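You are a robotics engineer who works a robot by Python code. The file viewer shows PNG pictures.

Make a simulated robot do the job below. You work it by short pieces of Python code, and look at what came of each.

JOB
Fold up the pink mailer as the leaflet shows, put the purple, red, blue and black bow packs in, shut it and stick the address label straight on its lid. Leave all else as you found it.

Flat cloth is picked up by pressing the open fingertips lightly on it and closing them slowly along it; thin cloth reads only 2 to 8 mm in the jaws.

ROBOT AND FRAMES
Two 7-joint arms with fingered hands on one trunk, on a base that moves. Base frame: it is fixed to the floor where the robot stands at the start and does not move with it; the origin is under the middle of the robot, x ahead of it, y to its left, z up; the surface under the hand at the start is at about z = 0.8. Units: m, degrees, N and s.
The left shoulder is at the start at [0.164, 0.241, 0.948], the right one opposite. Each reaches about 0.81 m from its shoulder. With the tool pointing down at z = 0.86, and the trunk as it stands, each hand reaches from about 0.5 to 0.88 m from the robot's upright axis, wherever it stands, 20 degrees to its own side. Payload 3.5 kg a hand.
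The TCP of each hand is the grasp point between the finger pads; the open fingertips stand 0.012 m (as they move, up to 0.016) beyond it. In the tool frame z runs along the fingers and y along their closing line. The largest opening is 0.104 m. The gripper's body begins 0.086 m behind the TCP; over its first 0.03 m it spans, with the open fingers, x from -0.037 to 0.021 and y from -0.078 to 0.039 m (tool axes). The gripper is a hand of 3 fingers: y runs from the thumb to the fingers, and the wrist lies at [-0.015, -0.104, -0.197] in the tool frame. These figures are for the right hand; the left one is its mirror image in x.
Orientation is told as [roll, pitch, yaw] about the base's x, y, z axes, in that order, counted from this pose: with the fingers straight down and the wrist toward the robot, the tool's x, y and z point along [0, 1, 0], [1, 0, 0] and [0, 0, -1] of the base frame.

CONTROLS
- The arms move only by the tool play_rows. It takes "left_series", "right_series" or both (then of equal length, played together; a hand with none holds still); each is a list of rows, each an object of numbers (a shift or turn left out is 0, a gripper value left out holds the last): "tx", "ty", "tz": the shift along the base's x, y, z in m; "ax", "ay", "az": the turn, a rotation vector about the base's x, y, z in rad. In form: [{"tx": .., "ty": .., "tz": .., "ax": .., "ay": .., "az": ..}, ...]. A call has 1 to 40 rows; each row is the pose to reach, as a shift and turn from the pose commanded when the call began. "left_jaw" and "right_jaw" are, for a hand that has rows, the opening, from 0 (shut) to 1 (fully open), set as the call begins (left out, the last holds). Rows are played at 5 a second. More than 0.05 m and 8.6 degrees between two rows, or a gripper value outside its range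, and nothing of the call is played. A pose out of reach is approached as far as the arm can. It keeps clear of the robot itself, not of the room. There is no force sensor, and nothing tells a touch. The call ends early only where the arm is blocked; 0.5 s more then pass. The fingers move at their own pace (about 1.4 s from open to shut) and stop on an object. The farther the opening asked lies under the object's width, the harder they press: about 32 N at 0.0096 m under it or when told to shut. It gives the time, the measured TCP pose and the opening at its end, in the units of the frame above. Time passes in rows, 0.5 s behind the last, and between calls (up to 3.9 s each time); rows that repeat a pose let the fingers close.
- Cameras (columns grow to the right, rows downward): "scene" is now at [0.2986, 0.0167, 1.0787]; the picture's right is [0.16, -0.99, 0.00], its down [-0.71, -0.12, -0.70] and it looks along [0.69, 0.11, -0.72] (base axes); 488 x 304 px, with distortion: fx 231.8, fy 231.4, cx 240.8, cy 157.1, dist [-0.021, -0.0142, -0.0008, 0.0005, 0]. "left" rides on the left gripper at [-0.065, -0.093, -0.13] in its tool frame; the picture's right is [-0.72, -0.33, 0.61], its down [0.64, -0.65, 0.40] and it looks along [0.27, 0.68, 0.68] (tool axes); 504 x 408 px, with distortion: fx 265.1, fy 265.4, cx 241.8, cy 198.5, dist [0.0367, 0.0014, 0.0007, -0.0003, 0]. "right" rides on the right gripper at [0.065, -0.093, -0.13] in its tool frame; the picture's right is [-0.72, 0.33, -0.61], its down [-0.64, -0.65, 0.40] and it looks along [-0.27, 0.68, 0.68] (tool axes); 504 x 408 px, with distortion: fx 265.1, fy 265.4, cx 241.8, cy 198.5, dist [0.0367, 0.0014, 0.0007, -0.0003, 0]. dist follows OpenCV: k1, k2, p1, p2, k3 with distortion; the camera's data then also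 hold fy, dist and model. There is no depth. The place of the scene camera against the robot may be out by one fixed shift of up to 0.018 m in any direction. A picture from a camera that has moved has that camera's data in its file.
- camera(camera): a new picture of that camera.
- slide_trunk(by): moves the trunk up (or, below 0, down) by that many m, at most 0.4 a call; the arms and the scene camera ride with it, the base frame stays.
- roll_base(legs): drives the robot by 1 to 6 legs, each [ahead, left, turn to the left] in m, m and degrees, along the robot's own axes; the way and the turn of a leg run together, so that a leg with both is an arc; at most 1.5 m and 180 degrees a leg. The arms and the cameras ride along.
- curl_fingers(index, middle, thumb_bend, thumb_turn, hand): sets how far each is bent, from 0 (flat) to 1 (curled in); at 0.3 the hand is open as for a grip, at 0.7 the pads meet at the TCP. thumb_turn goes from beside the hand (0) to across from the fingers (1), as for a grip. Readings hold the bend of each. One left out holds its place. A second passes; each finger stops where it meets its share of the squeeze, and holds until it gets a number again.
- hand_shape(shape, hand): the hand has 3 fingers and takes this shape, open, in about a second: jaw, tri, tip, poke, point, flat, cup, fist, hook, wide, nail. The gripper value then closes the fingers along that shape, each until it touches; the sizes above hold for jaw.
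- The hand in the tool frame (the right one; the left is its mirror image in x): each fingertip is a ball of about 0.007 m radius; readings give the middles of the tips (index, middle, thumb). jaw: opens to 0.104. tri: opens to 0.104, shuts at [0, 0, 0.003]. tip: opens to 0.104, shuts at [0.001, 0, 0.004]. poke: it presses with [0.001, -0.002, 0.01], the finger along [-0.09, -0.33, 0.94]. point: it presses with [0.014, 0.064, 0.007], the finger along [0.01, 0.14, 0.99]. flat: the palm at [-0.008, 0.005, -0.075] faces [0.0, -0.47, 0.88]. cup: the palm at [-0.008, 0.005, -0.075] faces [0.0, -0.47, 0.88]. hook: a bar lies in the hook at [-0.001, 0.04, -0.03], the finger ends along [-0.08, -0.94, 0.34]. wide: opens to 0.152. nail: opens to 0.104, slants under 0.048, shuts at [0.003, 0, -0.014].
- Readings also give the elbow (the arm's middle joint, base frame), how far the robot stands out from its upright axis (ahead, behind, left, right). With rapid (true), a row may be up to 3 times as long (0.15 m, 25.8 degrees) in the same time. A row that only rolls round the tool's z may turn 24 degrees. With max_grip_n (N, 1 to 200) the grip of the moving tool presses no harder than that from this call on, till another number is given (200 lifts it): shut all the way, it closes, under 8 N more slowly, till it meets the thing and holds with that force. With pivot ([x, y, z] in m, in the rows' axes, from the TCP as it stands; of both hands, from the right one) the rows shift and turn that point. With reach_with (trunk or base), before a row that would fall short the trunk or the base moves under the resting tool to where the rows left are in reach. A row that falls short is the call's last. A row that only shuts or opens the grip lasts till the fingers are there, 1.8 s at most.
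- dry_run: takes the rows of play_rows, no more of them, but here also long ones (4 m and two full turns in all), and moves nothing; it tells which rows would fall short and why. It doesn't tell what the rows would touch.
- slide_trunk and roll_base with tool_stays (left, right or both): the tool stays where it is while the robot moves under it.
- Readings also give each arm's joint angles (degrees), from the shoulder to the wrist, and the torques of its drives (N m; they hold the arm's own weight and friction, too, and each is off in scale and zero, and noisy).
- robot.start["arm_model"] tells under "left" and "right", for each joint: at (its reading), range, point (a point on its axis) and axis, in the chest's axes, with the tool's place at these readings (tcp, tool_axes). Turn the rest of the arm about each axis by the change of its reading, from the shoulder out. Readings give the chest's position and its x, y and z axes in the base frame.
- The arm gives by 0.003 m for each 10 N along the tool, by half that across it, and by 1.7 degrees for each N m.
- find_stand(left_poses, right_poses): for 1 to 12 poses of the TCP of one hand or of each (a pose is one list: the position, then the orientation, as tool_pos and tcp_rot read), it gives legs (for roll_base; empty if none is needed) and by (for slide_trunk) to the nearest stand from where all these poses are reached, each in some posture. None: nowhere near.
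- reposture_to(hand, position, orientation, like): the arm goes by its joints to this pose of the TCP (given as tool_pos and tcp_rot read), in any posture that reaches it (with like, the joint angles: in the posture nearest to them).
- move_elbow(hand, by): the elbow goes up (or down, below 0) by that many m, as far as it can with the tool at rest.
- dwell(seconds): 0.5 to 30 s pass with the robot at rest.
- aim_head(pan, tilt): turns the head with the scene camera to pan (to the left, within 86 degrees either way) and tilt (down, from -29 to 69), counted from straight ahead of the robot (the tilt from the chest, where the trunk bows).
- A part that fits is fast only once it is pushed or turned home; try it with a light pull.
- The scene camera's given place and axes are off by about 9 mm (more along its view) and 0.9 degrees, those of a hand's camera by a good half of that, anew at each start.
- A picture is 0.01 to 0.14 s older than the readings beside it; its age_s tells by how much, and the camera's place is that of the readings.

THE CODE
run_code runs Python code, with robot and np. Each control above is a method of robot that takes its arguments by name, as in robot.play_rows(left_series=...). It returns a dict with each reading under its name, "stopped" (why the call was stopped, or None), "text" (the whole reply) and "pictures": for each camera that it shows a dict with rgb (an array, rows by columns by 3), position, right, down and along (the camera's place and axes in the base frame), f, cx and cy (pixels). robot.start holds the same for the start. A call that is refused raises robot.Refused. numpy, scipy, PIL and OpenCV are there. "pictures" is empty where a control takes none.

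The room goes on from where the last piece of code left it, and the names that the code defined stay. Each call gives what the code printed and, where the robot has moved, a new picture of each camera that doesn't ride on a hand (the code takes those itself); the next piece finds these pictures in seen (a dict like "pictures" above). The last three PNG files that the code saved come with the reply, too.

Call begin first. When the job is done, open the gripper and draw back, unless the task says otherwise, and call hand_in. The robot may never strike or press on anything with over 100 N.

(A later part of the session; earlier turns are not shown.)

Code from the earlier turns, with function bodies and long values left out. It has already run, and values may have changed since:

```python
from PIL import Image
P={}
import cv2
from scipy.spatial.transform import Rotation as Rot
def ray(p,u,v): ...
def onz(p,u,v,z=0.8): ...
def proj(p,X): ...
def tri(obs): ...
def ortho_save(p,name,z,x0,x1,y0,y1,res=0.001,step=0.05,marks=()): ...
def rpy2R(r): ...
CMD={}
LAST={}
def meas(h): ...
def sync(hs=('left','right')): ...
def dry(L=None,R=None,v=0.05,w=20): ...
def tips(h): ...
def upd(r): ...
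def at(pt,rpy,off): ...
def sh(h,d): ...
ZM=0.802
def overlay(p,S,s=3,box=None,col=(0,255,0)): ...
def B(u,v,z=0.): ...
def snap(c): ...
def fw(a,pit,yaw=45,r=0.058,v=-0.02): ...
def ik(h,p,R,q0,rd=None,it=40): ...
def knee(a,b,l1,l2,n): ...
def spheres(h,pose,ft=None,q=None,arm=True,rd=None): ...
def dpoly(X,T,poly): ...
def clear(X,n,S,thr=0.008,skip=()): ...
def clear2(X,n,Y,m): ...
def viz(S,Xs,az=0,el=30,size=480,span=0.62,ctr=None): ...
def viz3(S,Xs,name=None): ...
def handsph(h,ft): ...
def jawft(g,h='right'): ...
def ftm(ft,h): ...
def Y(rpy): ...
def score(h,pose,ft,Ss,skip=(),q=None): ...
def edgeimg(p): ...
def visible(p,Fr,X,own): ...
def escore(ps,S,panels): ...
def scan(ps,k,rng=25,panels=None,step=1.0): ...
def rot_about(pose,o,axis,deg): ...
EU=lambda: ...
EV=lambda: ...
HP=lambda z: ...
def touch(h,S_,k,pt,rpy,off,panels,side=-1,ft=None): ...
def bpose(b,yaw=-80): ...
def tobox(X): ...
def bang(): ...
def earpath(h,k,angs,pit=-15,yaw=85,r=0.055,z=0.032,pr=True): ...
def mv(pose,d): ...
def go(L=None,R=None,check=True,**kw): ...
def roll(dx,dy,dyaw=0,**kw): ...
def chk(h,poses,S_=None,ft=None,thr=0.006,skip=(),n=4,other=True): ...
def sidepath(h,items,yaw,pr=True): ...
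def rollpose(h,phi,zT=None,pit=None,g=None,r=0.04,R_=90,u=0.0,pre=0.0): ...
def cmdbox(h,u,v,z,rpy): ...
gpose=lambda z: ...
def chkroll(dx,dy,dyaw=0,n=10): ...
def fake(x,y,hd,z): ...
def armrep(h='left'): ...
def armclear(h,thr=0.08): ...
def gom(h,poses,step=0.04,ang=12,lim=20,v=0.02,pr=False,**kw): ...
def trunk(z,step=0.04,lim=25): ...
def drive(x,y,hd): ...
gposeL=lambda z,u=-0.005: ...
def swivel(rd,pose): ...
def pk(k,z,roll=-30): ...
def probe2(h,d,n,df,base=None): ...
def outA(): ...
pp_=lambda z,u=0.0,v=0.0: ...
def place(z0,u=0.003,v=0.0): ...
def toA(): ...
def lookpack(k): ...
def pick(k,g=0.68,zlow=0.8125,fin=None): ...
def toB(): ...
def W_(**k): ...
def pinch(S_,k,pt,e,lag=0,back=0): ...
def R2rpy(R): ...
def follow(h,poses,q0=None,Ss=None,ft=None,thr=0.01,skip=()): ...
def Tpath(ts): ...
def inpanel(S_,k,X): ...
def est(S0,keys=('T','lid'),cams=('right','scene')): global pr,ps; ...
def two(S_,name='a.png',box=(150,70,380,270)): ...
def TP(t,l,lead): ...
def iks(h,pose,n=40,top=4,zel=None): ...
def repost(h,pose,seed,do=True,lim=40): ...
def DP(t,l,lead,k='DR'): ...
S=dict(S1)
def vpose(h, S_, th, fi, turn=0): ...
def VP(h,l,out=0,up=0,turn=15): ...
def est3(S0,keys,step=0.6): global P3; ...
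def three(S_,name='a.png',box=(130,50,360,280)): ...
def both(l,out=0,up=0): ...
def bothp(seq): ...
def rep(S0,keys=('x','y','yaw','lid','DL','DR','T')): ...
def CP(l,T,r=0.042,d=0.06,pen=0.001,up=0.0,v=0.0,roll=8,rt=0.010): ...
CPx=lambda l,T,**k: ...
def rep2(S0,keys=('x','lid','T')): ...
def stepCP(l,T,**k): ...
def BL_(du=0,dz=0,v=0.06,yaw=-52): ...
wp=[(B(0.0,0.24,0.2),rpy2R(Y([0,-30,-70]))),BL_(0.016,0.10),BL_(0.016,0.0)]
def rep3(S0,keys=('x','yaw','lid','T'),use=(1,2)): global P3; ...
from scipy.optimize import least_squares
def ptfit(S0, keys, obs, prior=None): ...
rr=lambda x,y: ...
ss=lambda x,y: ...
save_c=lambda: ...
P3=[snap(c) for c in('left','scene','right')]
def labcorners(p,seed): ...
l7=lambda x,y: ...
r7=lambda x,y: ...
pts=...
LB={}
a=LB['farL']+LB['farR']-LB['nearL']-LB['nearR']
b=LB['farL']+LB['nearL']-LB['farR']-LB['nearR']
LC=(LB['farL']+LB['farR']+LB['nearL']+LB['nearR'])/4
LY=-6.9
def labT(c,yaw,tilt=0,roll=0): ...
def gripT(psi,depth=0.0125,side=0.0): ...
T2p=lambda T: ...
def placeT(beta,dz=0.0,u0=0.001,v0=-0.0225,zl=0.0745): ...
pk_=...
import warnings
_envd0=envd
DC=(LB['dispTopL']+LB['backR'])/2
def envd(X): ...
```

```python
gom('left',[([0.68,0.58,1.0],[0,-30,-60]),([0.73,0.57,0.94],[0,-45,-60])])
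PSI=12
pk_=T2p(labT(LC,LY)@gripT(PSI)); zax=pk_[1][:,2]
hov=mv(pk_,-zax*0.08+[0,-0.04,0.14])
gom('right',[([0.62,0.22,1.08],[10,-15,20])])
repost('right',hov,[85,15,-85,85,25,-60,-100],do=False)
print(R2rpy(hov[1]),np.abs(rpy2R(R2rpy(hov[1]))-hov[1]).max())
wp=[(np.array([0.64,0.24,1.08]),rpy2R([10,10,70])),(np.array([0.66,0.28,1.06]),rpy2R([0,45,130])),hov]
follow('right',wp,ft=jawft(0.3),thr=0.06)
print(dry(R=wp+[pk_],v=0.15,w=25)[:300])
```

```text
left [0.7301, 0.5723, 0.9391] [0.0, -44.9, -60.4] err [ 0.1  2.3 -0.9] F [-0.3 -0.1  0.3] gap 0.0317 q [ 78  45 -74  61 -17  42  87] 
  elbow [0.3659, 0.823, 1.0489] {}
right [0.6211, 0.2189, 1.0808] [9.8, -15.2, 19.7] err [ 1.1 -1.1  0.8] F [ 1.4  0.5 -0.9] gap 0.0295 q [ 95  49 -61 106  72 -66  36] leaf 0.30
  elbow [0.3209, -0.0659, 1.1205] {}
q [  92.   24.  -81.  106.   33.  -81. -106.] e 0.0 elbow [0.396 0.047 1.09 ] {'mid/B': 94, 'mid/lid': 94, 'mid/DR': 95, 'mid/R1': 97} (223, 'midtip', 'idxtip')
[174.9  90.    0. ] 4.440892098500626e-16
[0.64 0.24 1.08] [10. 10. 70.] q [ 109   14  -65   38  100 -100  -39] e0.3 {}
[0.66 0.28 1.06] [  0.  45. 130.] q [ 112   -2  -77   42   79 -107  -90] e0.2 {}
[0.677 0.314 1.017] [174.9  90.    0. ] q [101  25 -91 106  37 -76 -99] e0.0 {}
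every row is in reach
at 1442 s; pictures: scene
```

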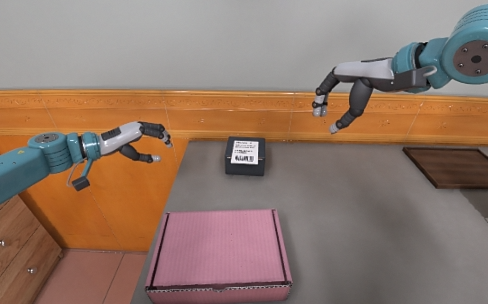

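```python
hov2=rot_about(mv(hov,[0,0,0.03]),hov[0],[0,1,0],12)
repost('right',hov2,[92,24,-81,106,33,-81,-106])
print(np.round(meas('right')[1],3))
pre=mv(pk_,-zax*0.05)
chk('right',[mv(pre,[0,0,0.05]),pre,pk_],ft=jawft(0.3),thr=0.03)
gom('right',[mv(pre,[0,0,0.05]),pre],rj=0.28,lim=15)
def look3(name='a.png',boxl=(200,100,504,408),marks=None):
    global P3
    P3=[snap(c) for c in('left','scene','right')]
    ims=[]
    for p,s,box in((P3[0],2,(20,0,504,408)),(P3[2],2,(0,0,484,408))):
        im=np.ascontiguousarray(overlay(p,None,s,box))
        if marks is not None:
            U=(proj(p,marks)-box[:2]+0.5)*s; cv2.polylines(im,[np.round(U).astype('i4')],True,(0,255,0),1)
        ims.append(im)
    Image.fromarray(np.hstack(ims)).save(name)
LQ=np.array([LB[k] for k in('farL','farR','nearR','nearL')])
look3(marks=LQ); print(np.round(tips('right'),4))
```

```text
q [  98.   21.  -75.   97.   51.  -86. -115.] e 0.0 elbow [0.404 0.062 1.123] {} (225, 'midtip', 'idx')
right [0.6829, 0.3142, 1.0473] [-5.2, 77.9, 179.8] err [0. 0. 0.] F [ 0.3  0.3 -0.9] gap 0.0295 q [  98   21  -76   96   52  -85 -115] leaf 0.36
None [0.4021, 0.0614, 1.1246]
[[ 0.085 -0.21   0.974]
 [-0.996  0.001  0.087]
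 [-0.019 -0.978 -0.209]]
right clear {'palm/B': 6, 'palm/lid': 6, 'palm/DR': 24, 'th/B': 28, 'flange/B': 24, 'palm/R1': 29, 'palm/R2': 29, 'th/lid': 28, 'flange/lid': 24, 'idxtip/table': 25, 'mid/table': 29, 'idx/table': 25, 'midtip/disp': 14, 'idxtip/disp': 11, 'thtip/disp': 19} arms (178, 'midtip', 'idxtip')
right [0.7097, 0.3565, 0.8768] [105.9, 89.7, -69.2] err [ 2.7 -0.5 -0.6] F [-0.8  0.3  0.1] gap 0.0281 q [  79   13  -90   85   17  -66 -100] leaf 0.39
  elbow [0.3936, 0.1019, 1.023] {'flange/lid': 23, 'flange/B': 25, 'flange/DR': 35, 'flange/R1': 38}
[[0.7143 0.3505 0.8564]
 [0.7122 0.3682 0.8561]
 [0.7128 0.3562 0.8997]]
at 1451 s; pictures: scene, a.png
```

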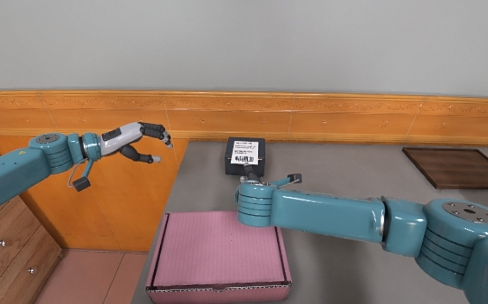

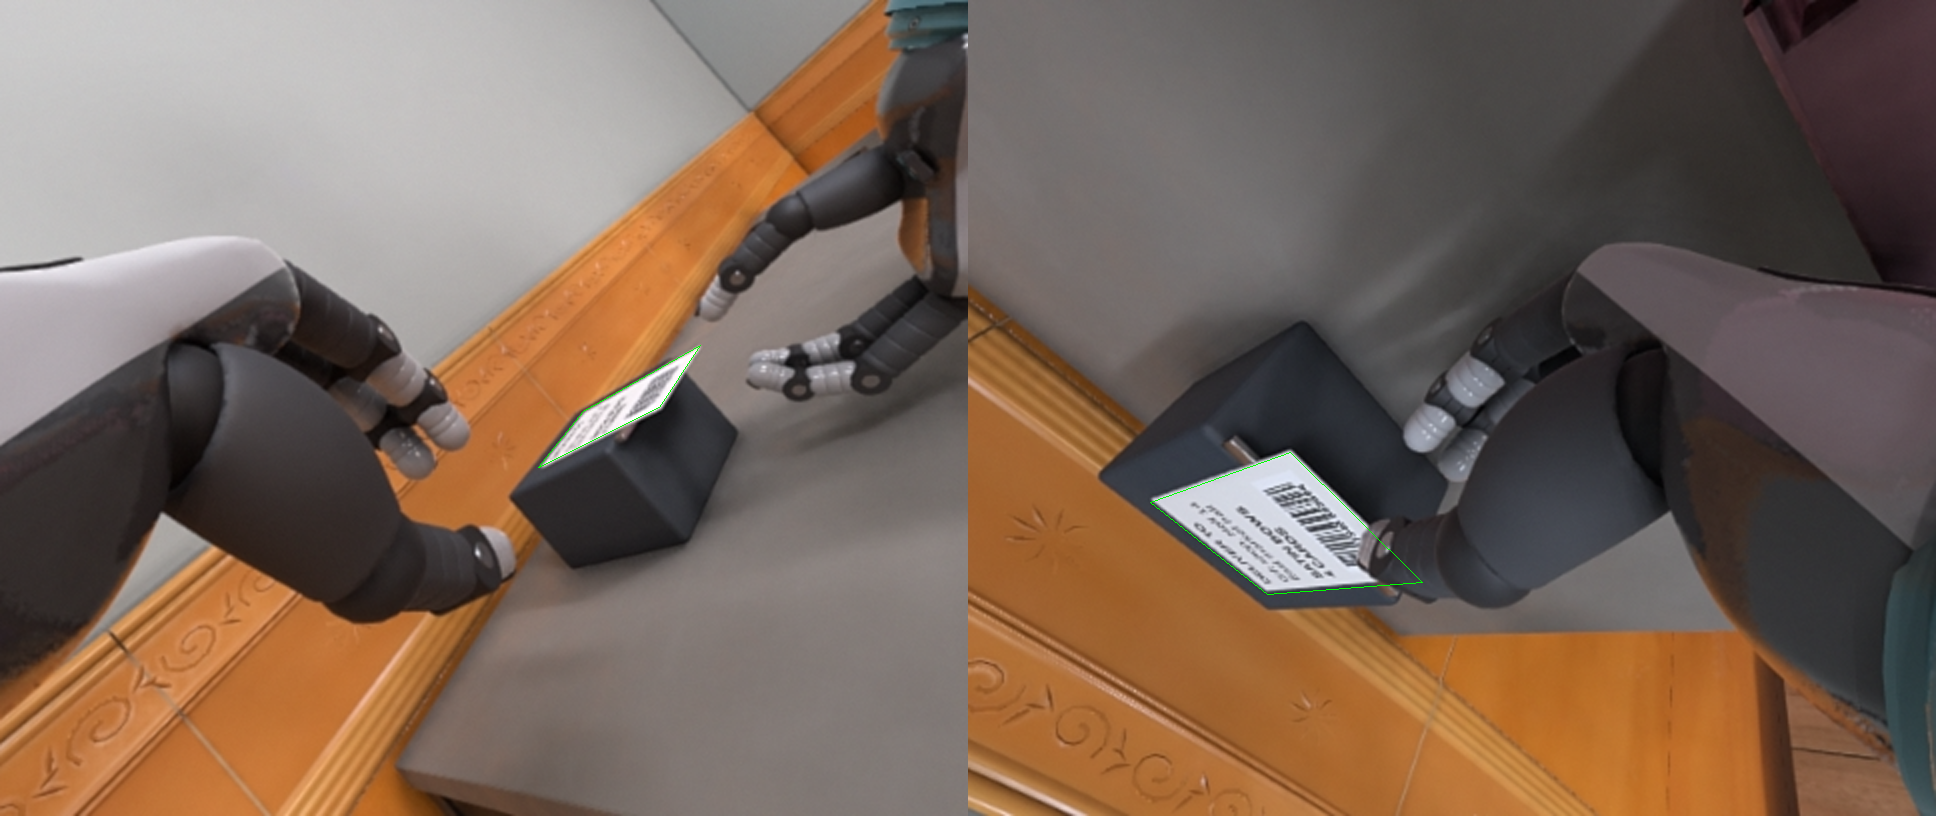

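```python
go(R=mv(pk_,-zax*0.002),v=0.008)
print(np.round(tips('right'),4))
look3('b.png',marks=LQ)
go(R=(None,None),rj=0.12,hold=2,check=False,quiet=True); print(np.round(tips('right'),4))
go(R=(None,None),rj=0.0,max_grip_n=10,hold=5,check=False); print(np.round(tips('right'),4),LAST['right_fingertips'])
look3(marks=LQ)
```

```text
right [0.7556, 0.3623, 0.8779] [104.1, 89.7, -70.9] err [0.8 1.  0.5] F [-0.1  0.7 -0.6] gap 0.0281 q [  81    7  -89   69   21  -58 -105] leaf 0.42
[[0.7602 0.3563 0.8575]
 [0.7581 0.374  0.8572]
 [0.7587 0.362  0.9008]]
[[0.76   0.3561 0.8632]
 [0.759  0.3735 0.8653]
 [0.7585 0.3624 0.8922]]
right [0.7555, 0.3622, 0.8777] [103.0, 89.7, -72.1] err [0.7 0.9 0.3] F [-1.2  0.2  0.1] gap 0.0001 q [  81    7  -89   69   20  -58 -105] leaf 0.42
[[0.7608 0.3566 0.8733]
 [0.7587 0.3734 0.8708]
 [0.7593 0.3629 0.8831]] [[0.006, 0.0044, 0.0048], [-0.0109, 0.0068, 0.0041], [-0.0003, -0.0054, 0.0038]]
at 1456 s; pictures: scene, b.png, a.png
```

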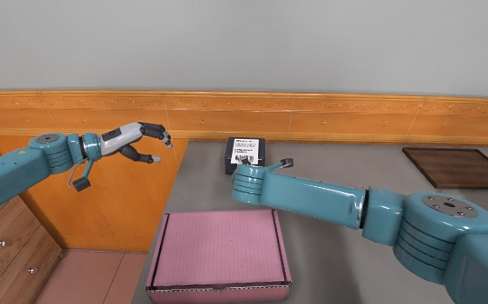

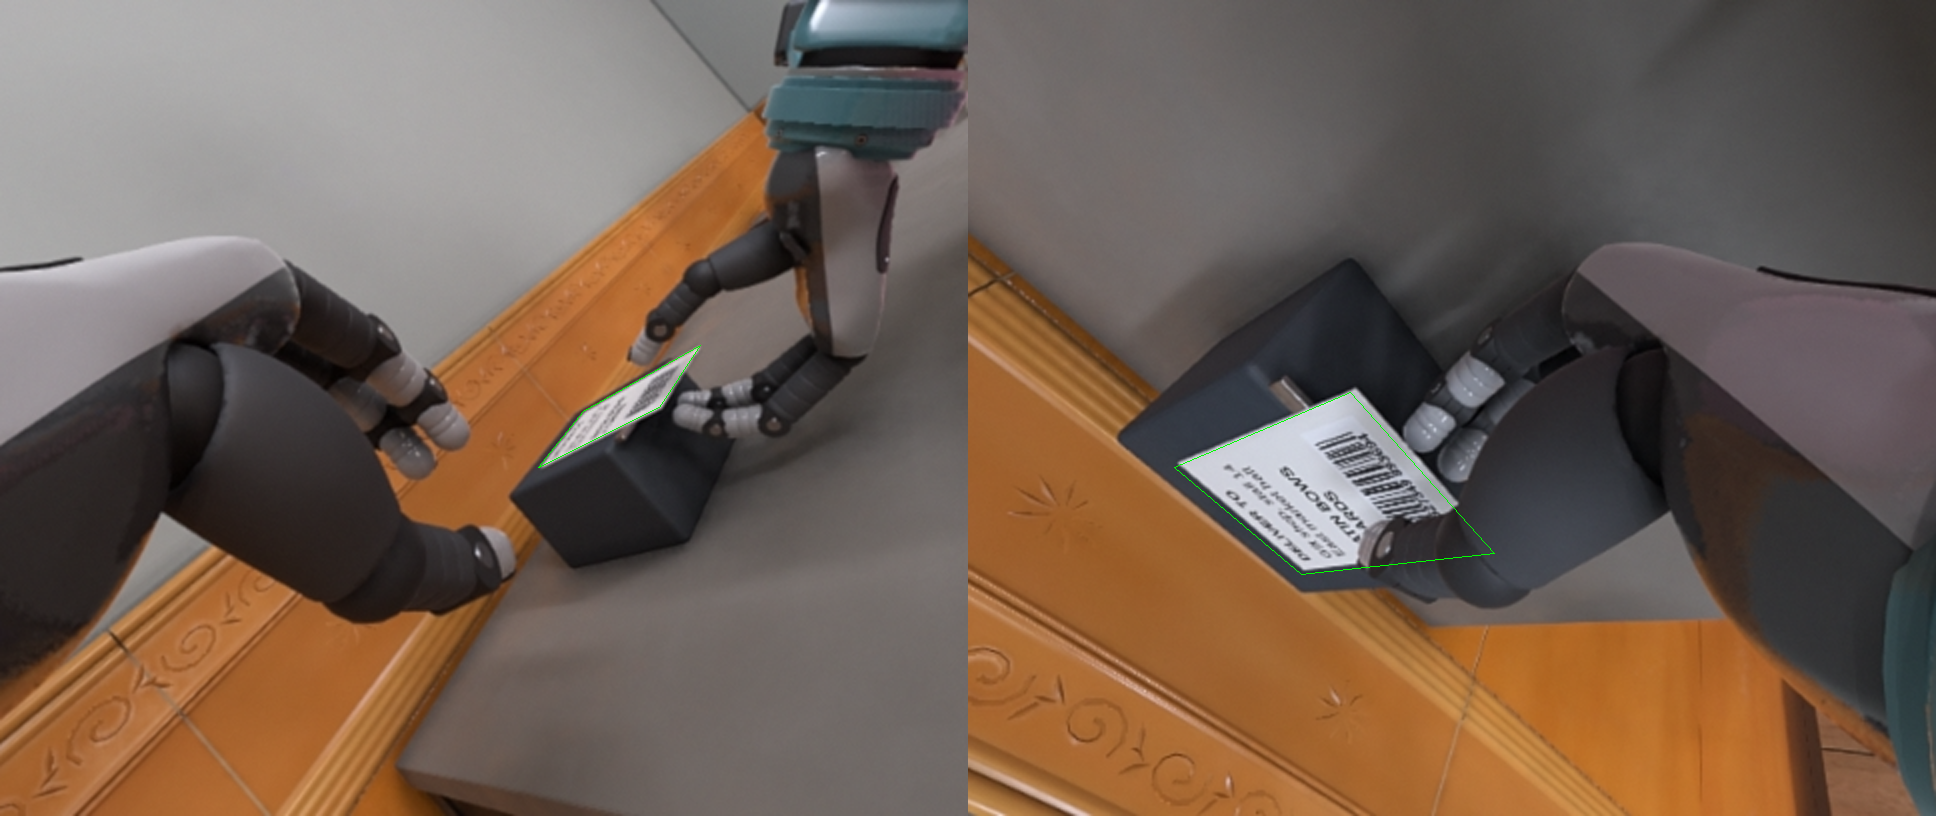

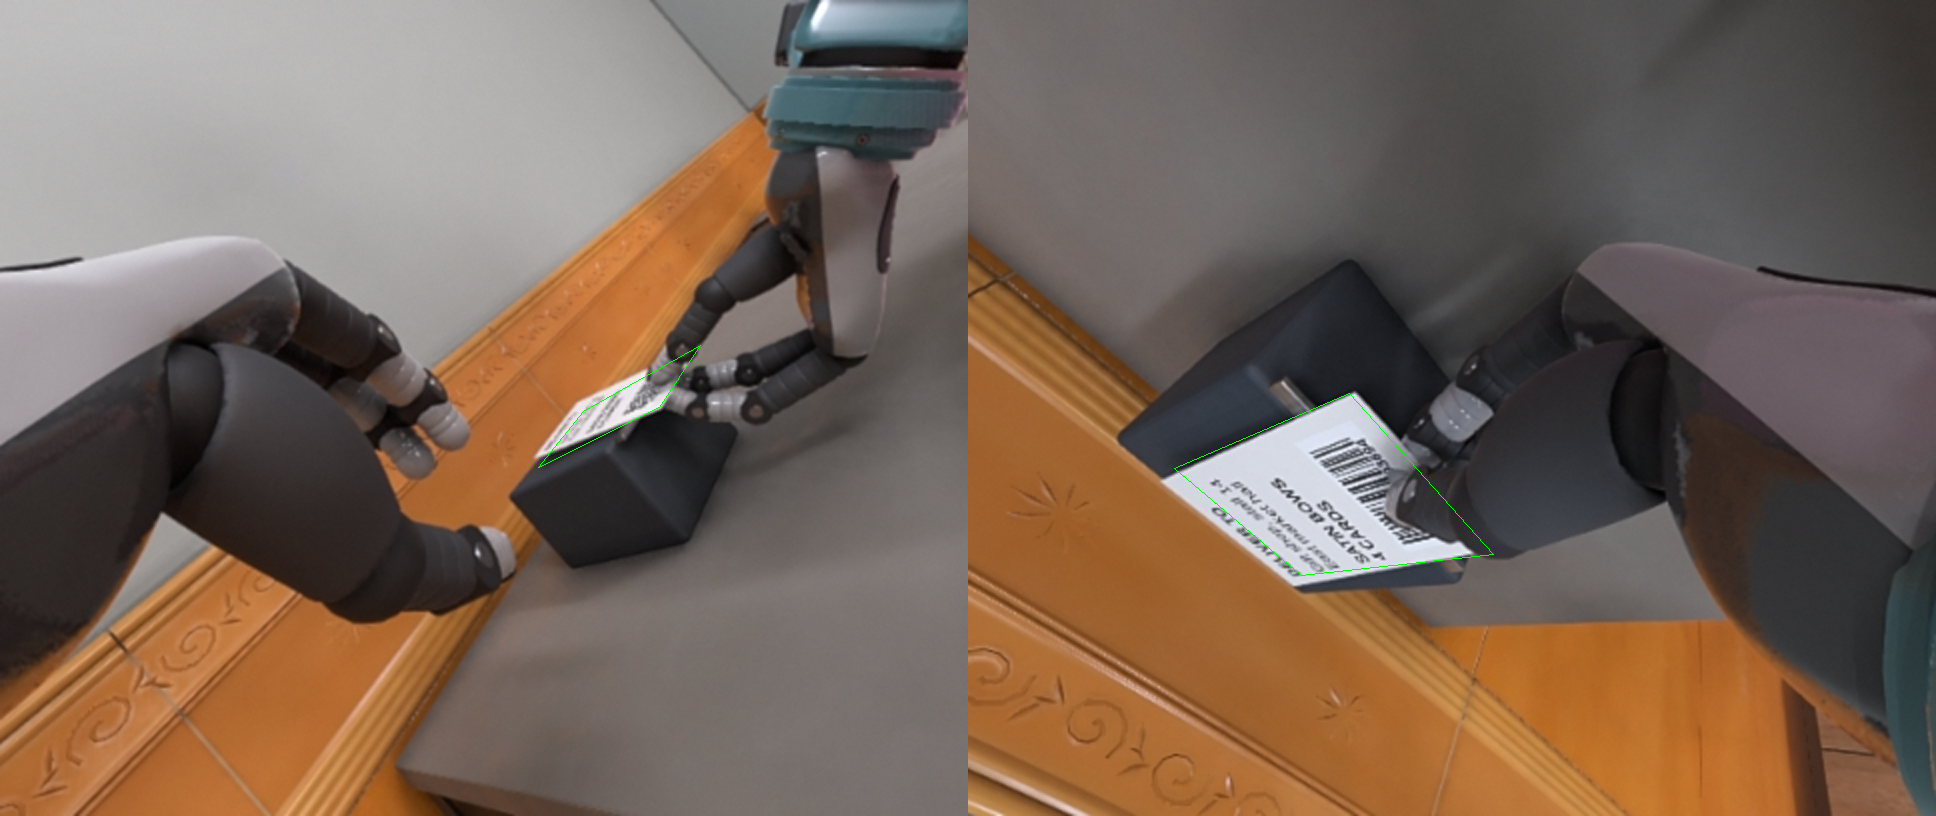

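```python
go(R=sh('right',[-0.003,0,0.012]),v=0.004)
go(R=sh('right',[-0.03,0,0.035]),v=0.008)
c=CMD['right']; go(R=rot_about(c,c[0],[0.12,0.99,0],12),w=3)
look3()
print(LAST['right_fingertips'])
```

```text
right [0.7521, 0.361, 0.8887] [101.0, 89.7, -74.0] err [ 0.3 -0.3 -0.7] F [-1.7  0.   0.1] gap 0.0001 q [  82    8  -89   72   21  -60 -106] leaf 0.41
right [0.7225, 0.3612, 0.9225] [99.2, 89.7, -75.7] err [ 0.7 -0.1 -1.9] F [-0.7  0.3 -0.3] gap 0.0001 q [  84   12  -88   84   23  -68 -104] leaf 0.39
right [0.7221, 0.3616, 0.9223] [-11.4, 77.9, 173.8] err [ 0.3  0.3 -2.1] F [-0.6 -0.  -0.1] gap 0.0001 q [  87   11  -83   79   40  -71 -113] leaf 0.40
[[0.006, 0.0044, 0.0048], [-0.0109, 0.0068, 0.0041], [-0.0003, -0.0054, 0.0038]]
at 1460 s; pictures: scene, a.png
```

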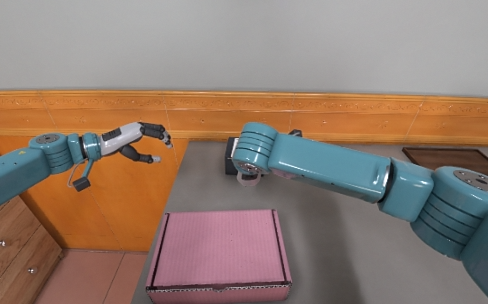

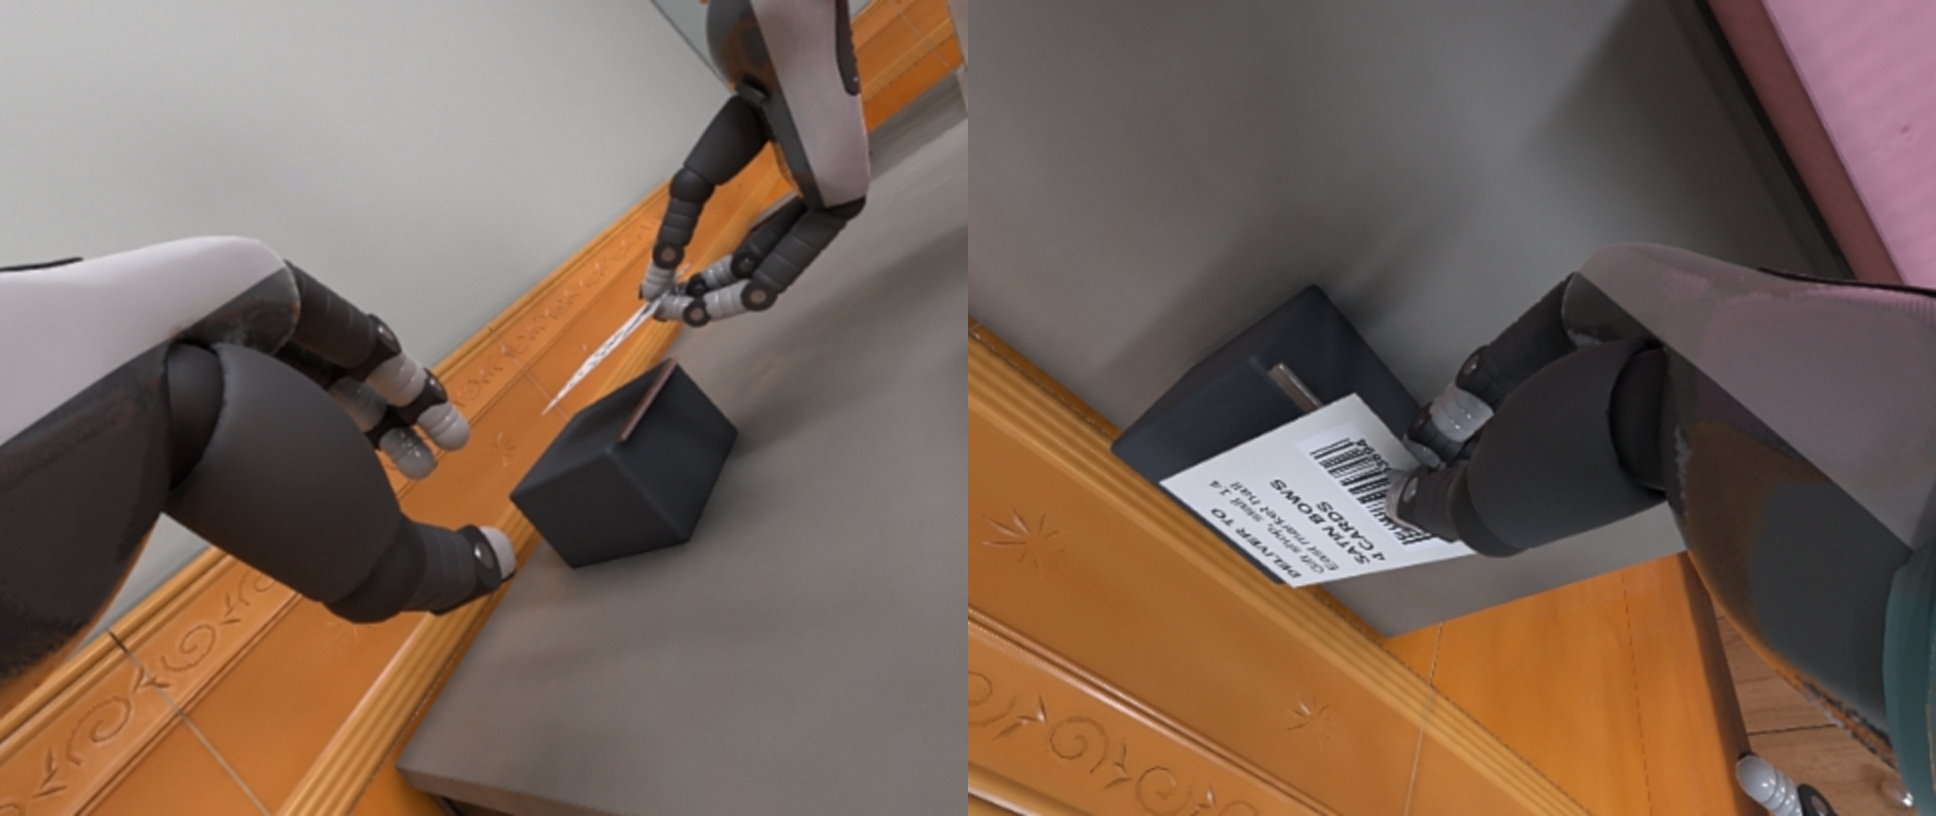

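```python
from scipy.ndimage import map_coordinates
LP=np.array([(0.0577,0.0385,0),(0.0577,-0.0385,0),(-0.0577,-0.0385,0),(-0.0577,0.0385,0)])
def dT(x): 
    T=np.eye(4); T[:3,:3]=Rot.from_rotvec(np.radians(x[3:])).as_matrix(); T[:3,3]=np.array(x[:3])*1e-3; return T
ap=lambda T,X:np.array(X)@T[:3,:3].T+T[:3,3]
def p2T(p): 
    T=np.eye(4); T[:3,:3]=p[1]; T[:3,3]=p[0]; return T
def edgeobs(p,T,rad=4,wmin=None):
    g=p['rgb'].astype('f4').min(2); out=[]; U4=proj(p,ap(T,LP)); cen=U4.mean(0)
    if not np.all(np.isfinite(U4)): return out
    inn=proj(p,ap(T,np.random.default_rng(0).uniform(-1,1,(200,3))*[0.05,0.033,0])); wv=np.percentile(map_coordinates(g,inn[:,::-1].T,order=1),75)
    for i in range(4):
        a,b=LP[i],LP[(i+1)%4]
        for t in np.linspace(0.06,0.94,20):
            X=a+(b-a)*t; u,u2=proj(p,ap(T,[X,X+(b-a)*0.01])); d=u2-u; n=np.array([d[1],-d[0]])/np.linalg.norm(d); n*=np.sign(n@(u-cen))
            s=np.arange(-rad-2,rad+2.01,0.25); Q=u+s[:,None]*n
            if Q.min()<1 or Q[:,0].max()>g.shape[1]-2 or Q[:,1].max()>g.shape[0]-2: continue
            v=map_coordinates(g,Q[:,::-1].T,order=1); gr=v[:-6]-v[6:]; k=gr.argmax()
            if k<4 or k>len(gr)-5 or gr[k]<0.1*wv or abs(v[max(k-3,0)]-wv)>0.13*wv: continue
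            w=np.maximum(gr[k-4:k+5]-0.5*gr[k],0); sk=(s[3:-3][k-4:k+5]*w).sum()/w.sum()
            out.append((p,X,n,u+sk*n,i))
    return out
def labfit(T,pics,free=(0,1,2,3,4,5),rads=(6,3,2),pr=True):
    for rad in rads:
        ob=[edgeobs(p,T,rad) for p in pics]
        def res(x):
            y=np.zeros(6); y[list(free)]=x; T2=T@dT(y)
            return np.concatenate([((proj(o[0][0],ap(T2,[e[1] for e in o]))-np.array([e[3] for e in o]))*np.array([e[2] for e in o])).sum(1) for o in ob if o]+[0.02*x])
        r=least_squares(res,np.zeros(len(free)),loss='soft_l1',f_scale=0.4); y=np.zeros(6); y[list(free)]=r.x; T=T@dT(y)
    if pr: print('edges',[[sum(e[4]==i for e in o) for i in range(4)] for o in ob],'rms %.2f'%np.std(r.fun),'centre',np.round(T[:3,3],4),'rpy',np.round(Rot.from_matrix(T[:3,:3]).as_euler('xyz',degrees=True),2))
    return T
T0=p2T(meas('right'))@np.linalg.inv(gripT(PSI))
def res(x):
    Q=ap(T0@dT(x),LP); a=proj(P3[2],Q); b=proj(P3[0],Q)
    return np.r_[a[2]-rr(1357,394),a[1]-rr(1160,482),a[0]-rr(1292,587),b[0]-[20+544/2,413/2],0.01*x]
r=least_squares(res,np.zeros(6)); print(np.round(r.x,1),np.round(r.fun,1))
TL=labfit(T0@dT(r.x),[P3[2]],rads=(3,2)); print(np.round(Rot.from_matrix((T0@dT(r.x))[:3,:3]).as_euler('xyz',degrees=True),2),(T0@dT(r.x))[:3,3])
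G=np.linalg.inv(TL)@p2T(meas('right')); print('tips in label frame',np.round(ap(G,LAST['right_fingertips'])*1000,1).tolist())
look3(marks=ap(TL,LP))
```

```text
[ 1.2 -2.9  5.1 -1.3 -4.5 -0.9] [ 0.   0.  -0.4 -0.3  0.6 -0.3 -1.  -0.1  0.  -0.   0.1 -0.  -0.  -0. ]
edges [[20, 19, 0, 19]] rms 0.05 centre [0.7705 0.353  0.9173] rpy [-1.5   7.36 -7.39]
[-1.59  7.61 -7.69] [0.7708 0.3535 0.917 ]
tips in label frame [[-43.8, -2.4, -6.3], [-48.3, 14.0, -7.9], [-45.3, 3.3, 3.8]]
at 1460 s; pictures: a.png
```

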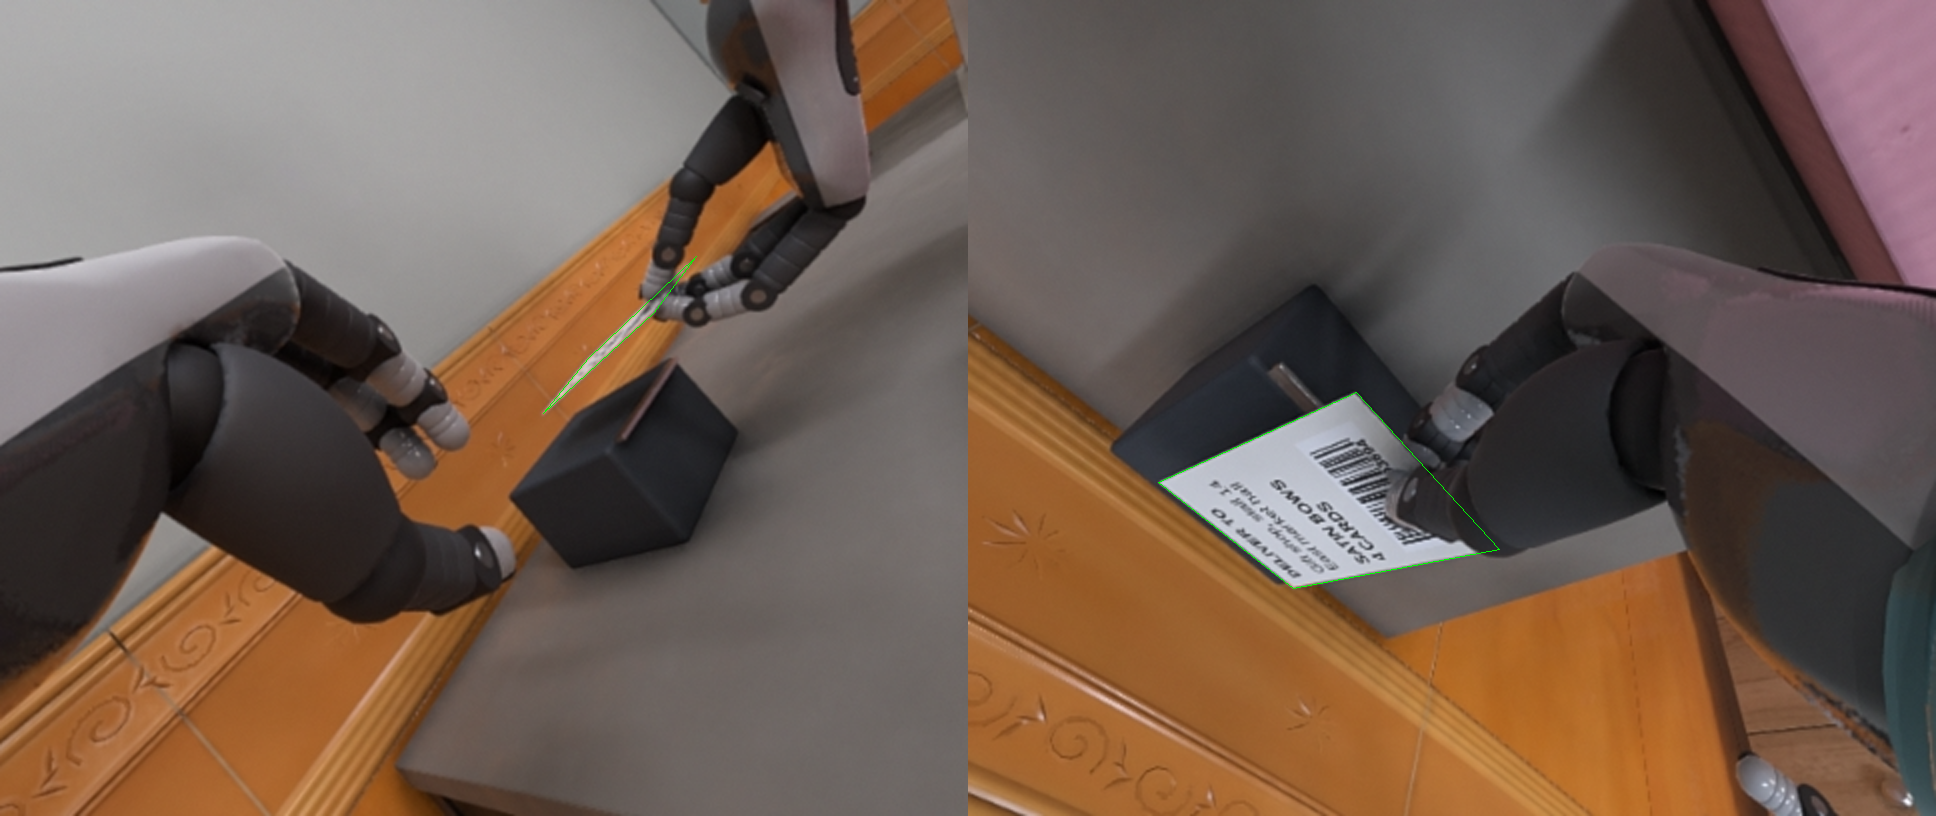

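```python
go(R=sh('right',[0,0,0.05]),L=sh('left',[0,0.02,0.04]),v=0.012)
drive(-0.09,0.405,LAST['robot x, y, heading'][2])
upd(robot.aim_head(pan=0,tilt=42))
ftc=np.array(LAST['right_fingertips'])
for beta in(12,14,16):
    X,n,_,_=spheres('right',T2p(placeT(beta)@G),ftc,arm=False); print('beta',beta,clear(X,n,S,0.012))
hv=T2p(placeT(15,0.035)@G)
follow('right',[mv(hv,[0,0,0.03]),hv,T2p(placeT(15)@G),mv(T2p(placeT(15)@G),[-0.05,0,-0.01])],thr=0.02)
gom('right',[mv(hv,[0,0,0.03]),hv],v=0.012,lim=12)
look3(marks=ap(p2T(meas('right'))@np.linalg.inv(G),LP))
```

```text
left [0.7296, 0.592, 0.9792] [0.1, -44.8, -60.5] err [-0.4  2.  -0.8] F [-0.2 -0.5 -0. ] gap 0.0317 q [ 83  48 -76  62 -18  44  92] 
right [0.7209, 0.3615, 0.9741] [-11.4, 77.9, 173.8] err [-0.9  0.2 -0.3] F [ 0.3  0.4 -0.9] gap 0.0001 q [  92   11  -80   81   44  -75 -115] leaf 0.40
roll clear {}
base [-0.0899, 0.4069, -2.9] None
beta 12 {'midtip/F': 1, 'idxtip/F': 1, 'mid/F': 1, 'idx/F': -2, 'midtip/lid': 2, 'idxtip/lid': -2, 'mid/lid': 7, 'idx/lid': -2, 'midtip/T': 2, 'idxtip/T': -2, 'mid/T': 7, 'idx/T': -2}
beta 14 {'midtip/F': 6, 'idxtip/F': 5, 'mid/F': 6, 'idx/F': 3, 'midtip/lid': 7, 'idxtip/lid': 2, 'mid/lid': 10, 'idx/lid': 2, 'midtip/T': 7, 'idxtip/T': 2, 'mid/T': 10, 'idx/T': 2}
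beta 16 {'midtip/F': 11, 'idxtip/F': 9, 'mid/F': 11, 'idx/F': 8, 'midtip/lid': 11, 'idxtip/lid': 6, 'idx/lid': 6, 'midtip/T': 11, 'idxtip/T': 6, 'idx/T': 6}
[0.455 0.403 0.968] [-16.2  70.2 175.5] q [  90   15  -79  109   50  -89 -102] e0.1 {}
[0.455 0.403 0.938] [-16.2  70.2 175.5] q [  87   15  -82  109   47  -86 -101] e0.0 {}
[0.455 0.403 0.903] [-16.2  70.2 175.5] q [  85   15  -86  107   43  -82 -100] e0.0 {'midtip/F': 9, 'idxtip/F': 7, 'mid/F': 9, 'idx/F': 6, 'midtip/lid': 9, 'idxtip/lid': 4, 'mid/lid': 11, 'idx/lid': 4, 'midtip/T': 9, 'idxtip/T': 4, 'mid/T': 11, 'idx/T': 4}
[0.405 0.403 0.893] [-16.2  70.2 175.5] q [ 83  16 -88 117  39 -88 -92] e0.0 {'midtip/F': 8, 'idxtip/F': 4, 'thtip/F': 13, 'midtip/lid': 17, 'idxtip/lid': 12, 'thtip/lid': 16, 'midtip/T': 17, 'idxtip/T': 12, 'thtip/T': 16}
right [0.4571, 0.4056, 0.9375] [-15.4, 70.6, 175.9] err [ 2.4  2.3 -0.5] F [-0.8 -0.2  0.1] gap 0.0001 q [  87   14  -82  108   46  -87 -102] leaf 0.44
  elbow [0.2725, 0.1026, 1.0637] {}
at 1469 s; pictures: scene, a.png
```

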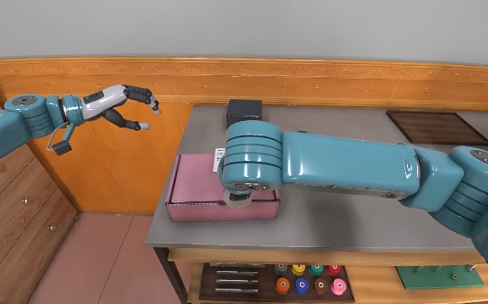

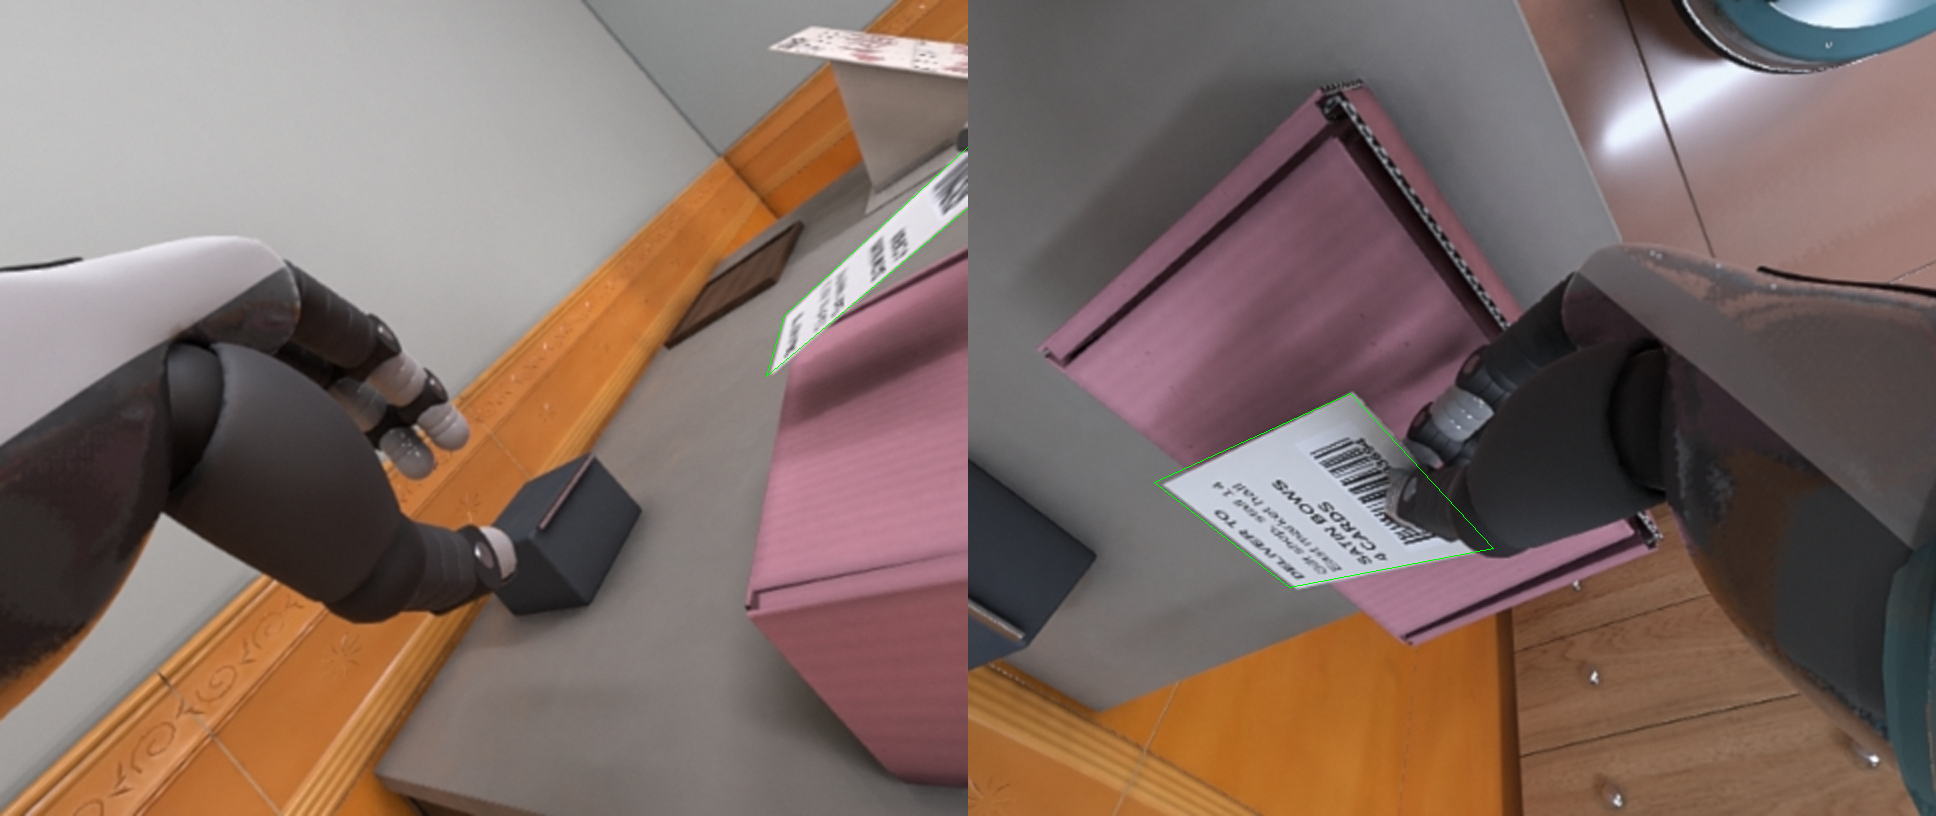

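```python
upd(robot.hand_shape(shape='poke',hand='left')); sync(['left']); print(LAST['left_fingertips'])
def PK(u,v,z,rpy=(-5,-22,-62)): return at(B(u,v,z),Y(list(rpy)),LAST['left_fingertips'][0])
pin_h=PK(0.05,-0.0225,0.165)
follow('left',[PK(0.06,0.08,0.18),pin_h,PK(0.05,-0.0225,0.085)],thr=0.02)
Xl,nl,_,_=spheres('left',PK(0.05,-0.0225,0.085)); Xr,nr,_,_=spheres('right',T2p(placeT(15)@G)); print(clear2(Xl,nl,Xr,nr))
chk('left',[PK(0.06,0.08,0.18),pin_h])
gom('left',[PK(0.06,0.08,0.18),PK(0.055,0.03,0.165)],lim=12)
P3=[snap(c) for c in('left','scene','right')]
TL=labfit(p2T(meas('right'))@np.linalg.inv(G),[P3[0],P3[2]])
Image.fromarray(np.hstack([overlay(P3[0],None,2)[:,40:],overlay(P3[2],None,2)[:,:-40]])).save('a.png')
```

```text
[[-0.0027, -0.0029, 0.0023], [0.0092, -0.0033, -0.0416], [-0.0149, 0.0038, -0.0358]]
[0.565 0.502 0.985] [ -5.  -22.  -62.8] q [ 99  39 -89  70 -48  44 133] e0.1 {}
[0.553 0.399 0.97 ] [ -5.  -22.  -62.8] q [100  28 -93  72 -57  34 146] e0.5 {}
[0.553 0.399 0.89 ] [ -5.  -22.  -62.8] q [ 91  27 -94  68 -53  29 135] e0.3 {'idxtip/lid': 3}
(44, 'th', 'thtip')
left clear {} arms (64, 'th', 'thtip')
left [0.5592, 0.4505, 0.9706] [-4.7, -21.9, -62.9] err [ 0.3 -1.1  0.6] F [0.1 0.  0.3] gap 0.0 q [ 106   33 -103   72  -38   34  131] 
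  elbow [0.2809, 0.773, 1.1479] {}
edges [[20, 17, 5, 20], [20, 18, 0, 19]] rms 0.22 centre [0.5059 0.4037 0.925 ] rpy [-0.53 14.68 -0.97]
at 1476 s; pictures: scene, a.png
```

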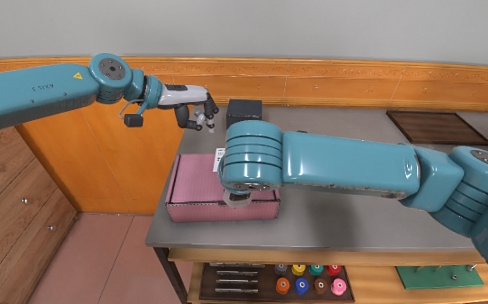

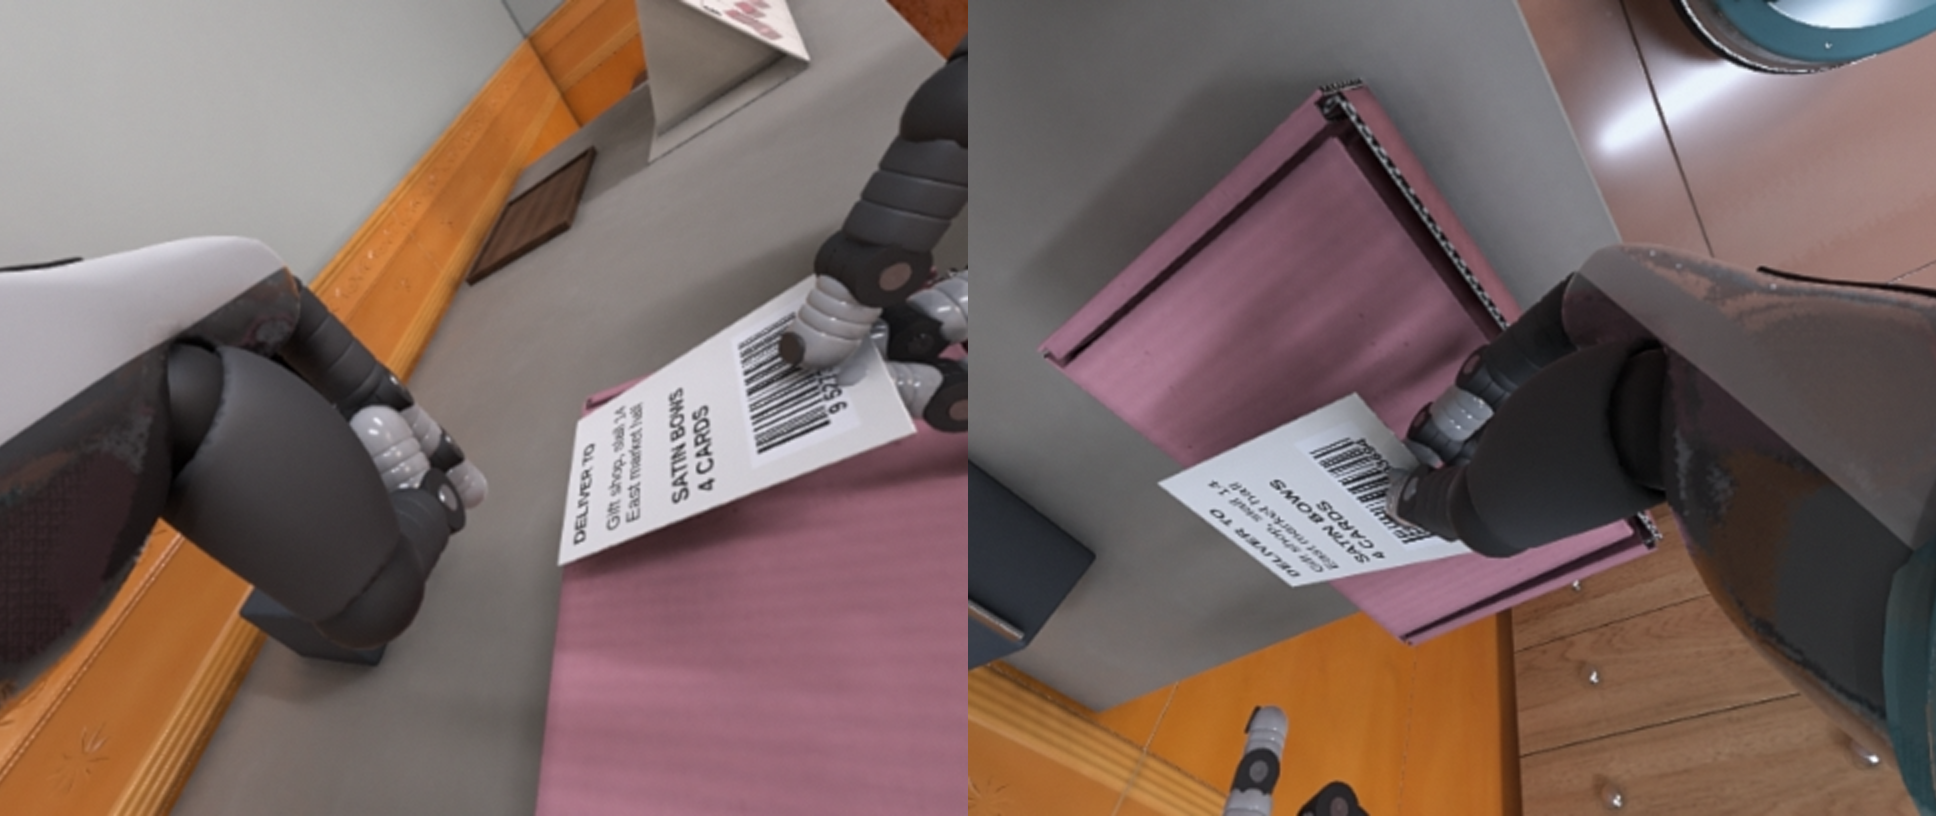

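```python
ZL=ZM+0.075
ll=lambda x,y:np.array([20+x/2-.25,y/2-.25])
pts={'outRR':rr(1038,349),'outFR':rr(1321,88),'outRL':rr(1412,645),'outFL':rr(1662,541),'lidRR':rr(1062,364),'lidFR':rr(1338,137),'lidRL':rr(1404,635)}
Q={k:onz(P3[2],*v,ZL) for k,v in pts.items()}
for k in Q: print(k,np.round(Q[k],4),np.round(tobox(Q[k]),4))
ang=lambda a,b:np.degrees(np.arctan2(*(b-a)[[1,0]]))
print('right side',ang(Q['outFR'],Q['outRR']),'lid right',ang(Q['lidFR'],Q['lidRR']),'left side',ang(Q['outFL'],Q['outRL']),'rear',ang(Q['outRR'],Q['outRL'])-90,'front',ang(Q['outFR'],Q['outFL'])-90)
a,b,c_=[onz(P3[0],*ll(*v),ZL) for v in((587,397),(561,568),(537,814))]; print('left cam rear edge',np.round(tobox(np.array([a,b,c_])),4),ang(a,c_)-90)
print('label corners in box',np.round(tobox(ap(TL,LP)),4))
ortho_save(P3[2],'b.png',ZL,0.40,0.60,0.28,0.57,res=0.0003,step=0.02,marks=[tuple(B(u,v,0)[:2]) for u in(-0.081,0.081) for v in(-0.126,0.126)])
```

```text
outRR [0.58   0.2986 0.877 ] [ 0.0817 -0.123   0.075 ]
outFR [0.4179 0.2984 0.877 ] [-0.0803 -0.1255  0.075 ]
outRL [0.578  0.5474 0.877 ] [0.0762 0.1257 0.075 ]
outFL [0.4144 0.5444 0.877 ] [-0.0873  0.1204  0.075 ]
lidRR [0.5783 0.3084 0.877 ] [ 0.0799 -0.1133  0.075 ]
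lidFR [0.423  0.3116 0.877 ] [-0.0755 -0.1123  0.075 ]
lidRL [0.5759 0.5369 0.877 ] [0.0743 0.1151 0.075 ]
right side 0.08020156441894441 lid right -1.1743271958198949 left side 1.0483025627460336 rear 0.46067002874201535 front 0.8191290756846712
left cam rear edge [[ 0.0829 -0.119   0.075 ]
 [ 0.0849 -0.0031  0.075 ]
 [ 0.0819  0.0873  0.075 ]] -0.5098029832877842
label corners in box [[ 0.062   0.0193  0.108 ]
 [ 0.062  -0.0577  0.1087]
 [-0.0497 -0.0573  0.1379]
 [-0.0496  0.0197  0.1372]]
at 1476 s; pictures: b.png
```

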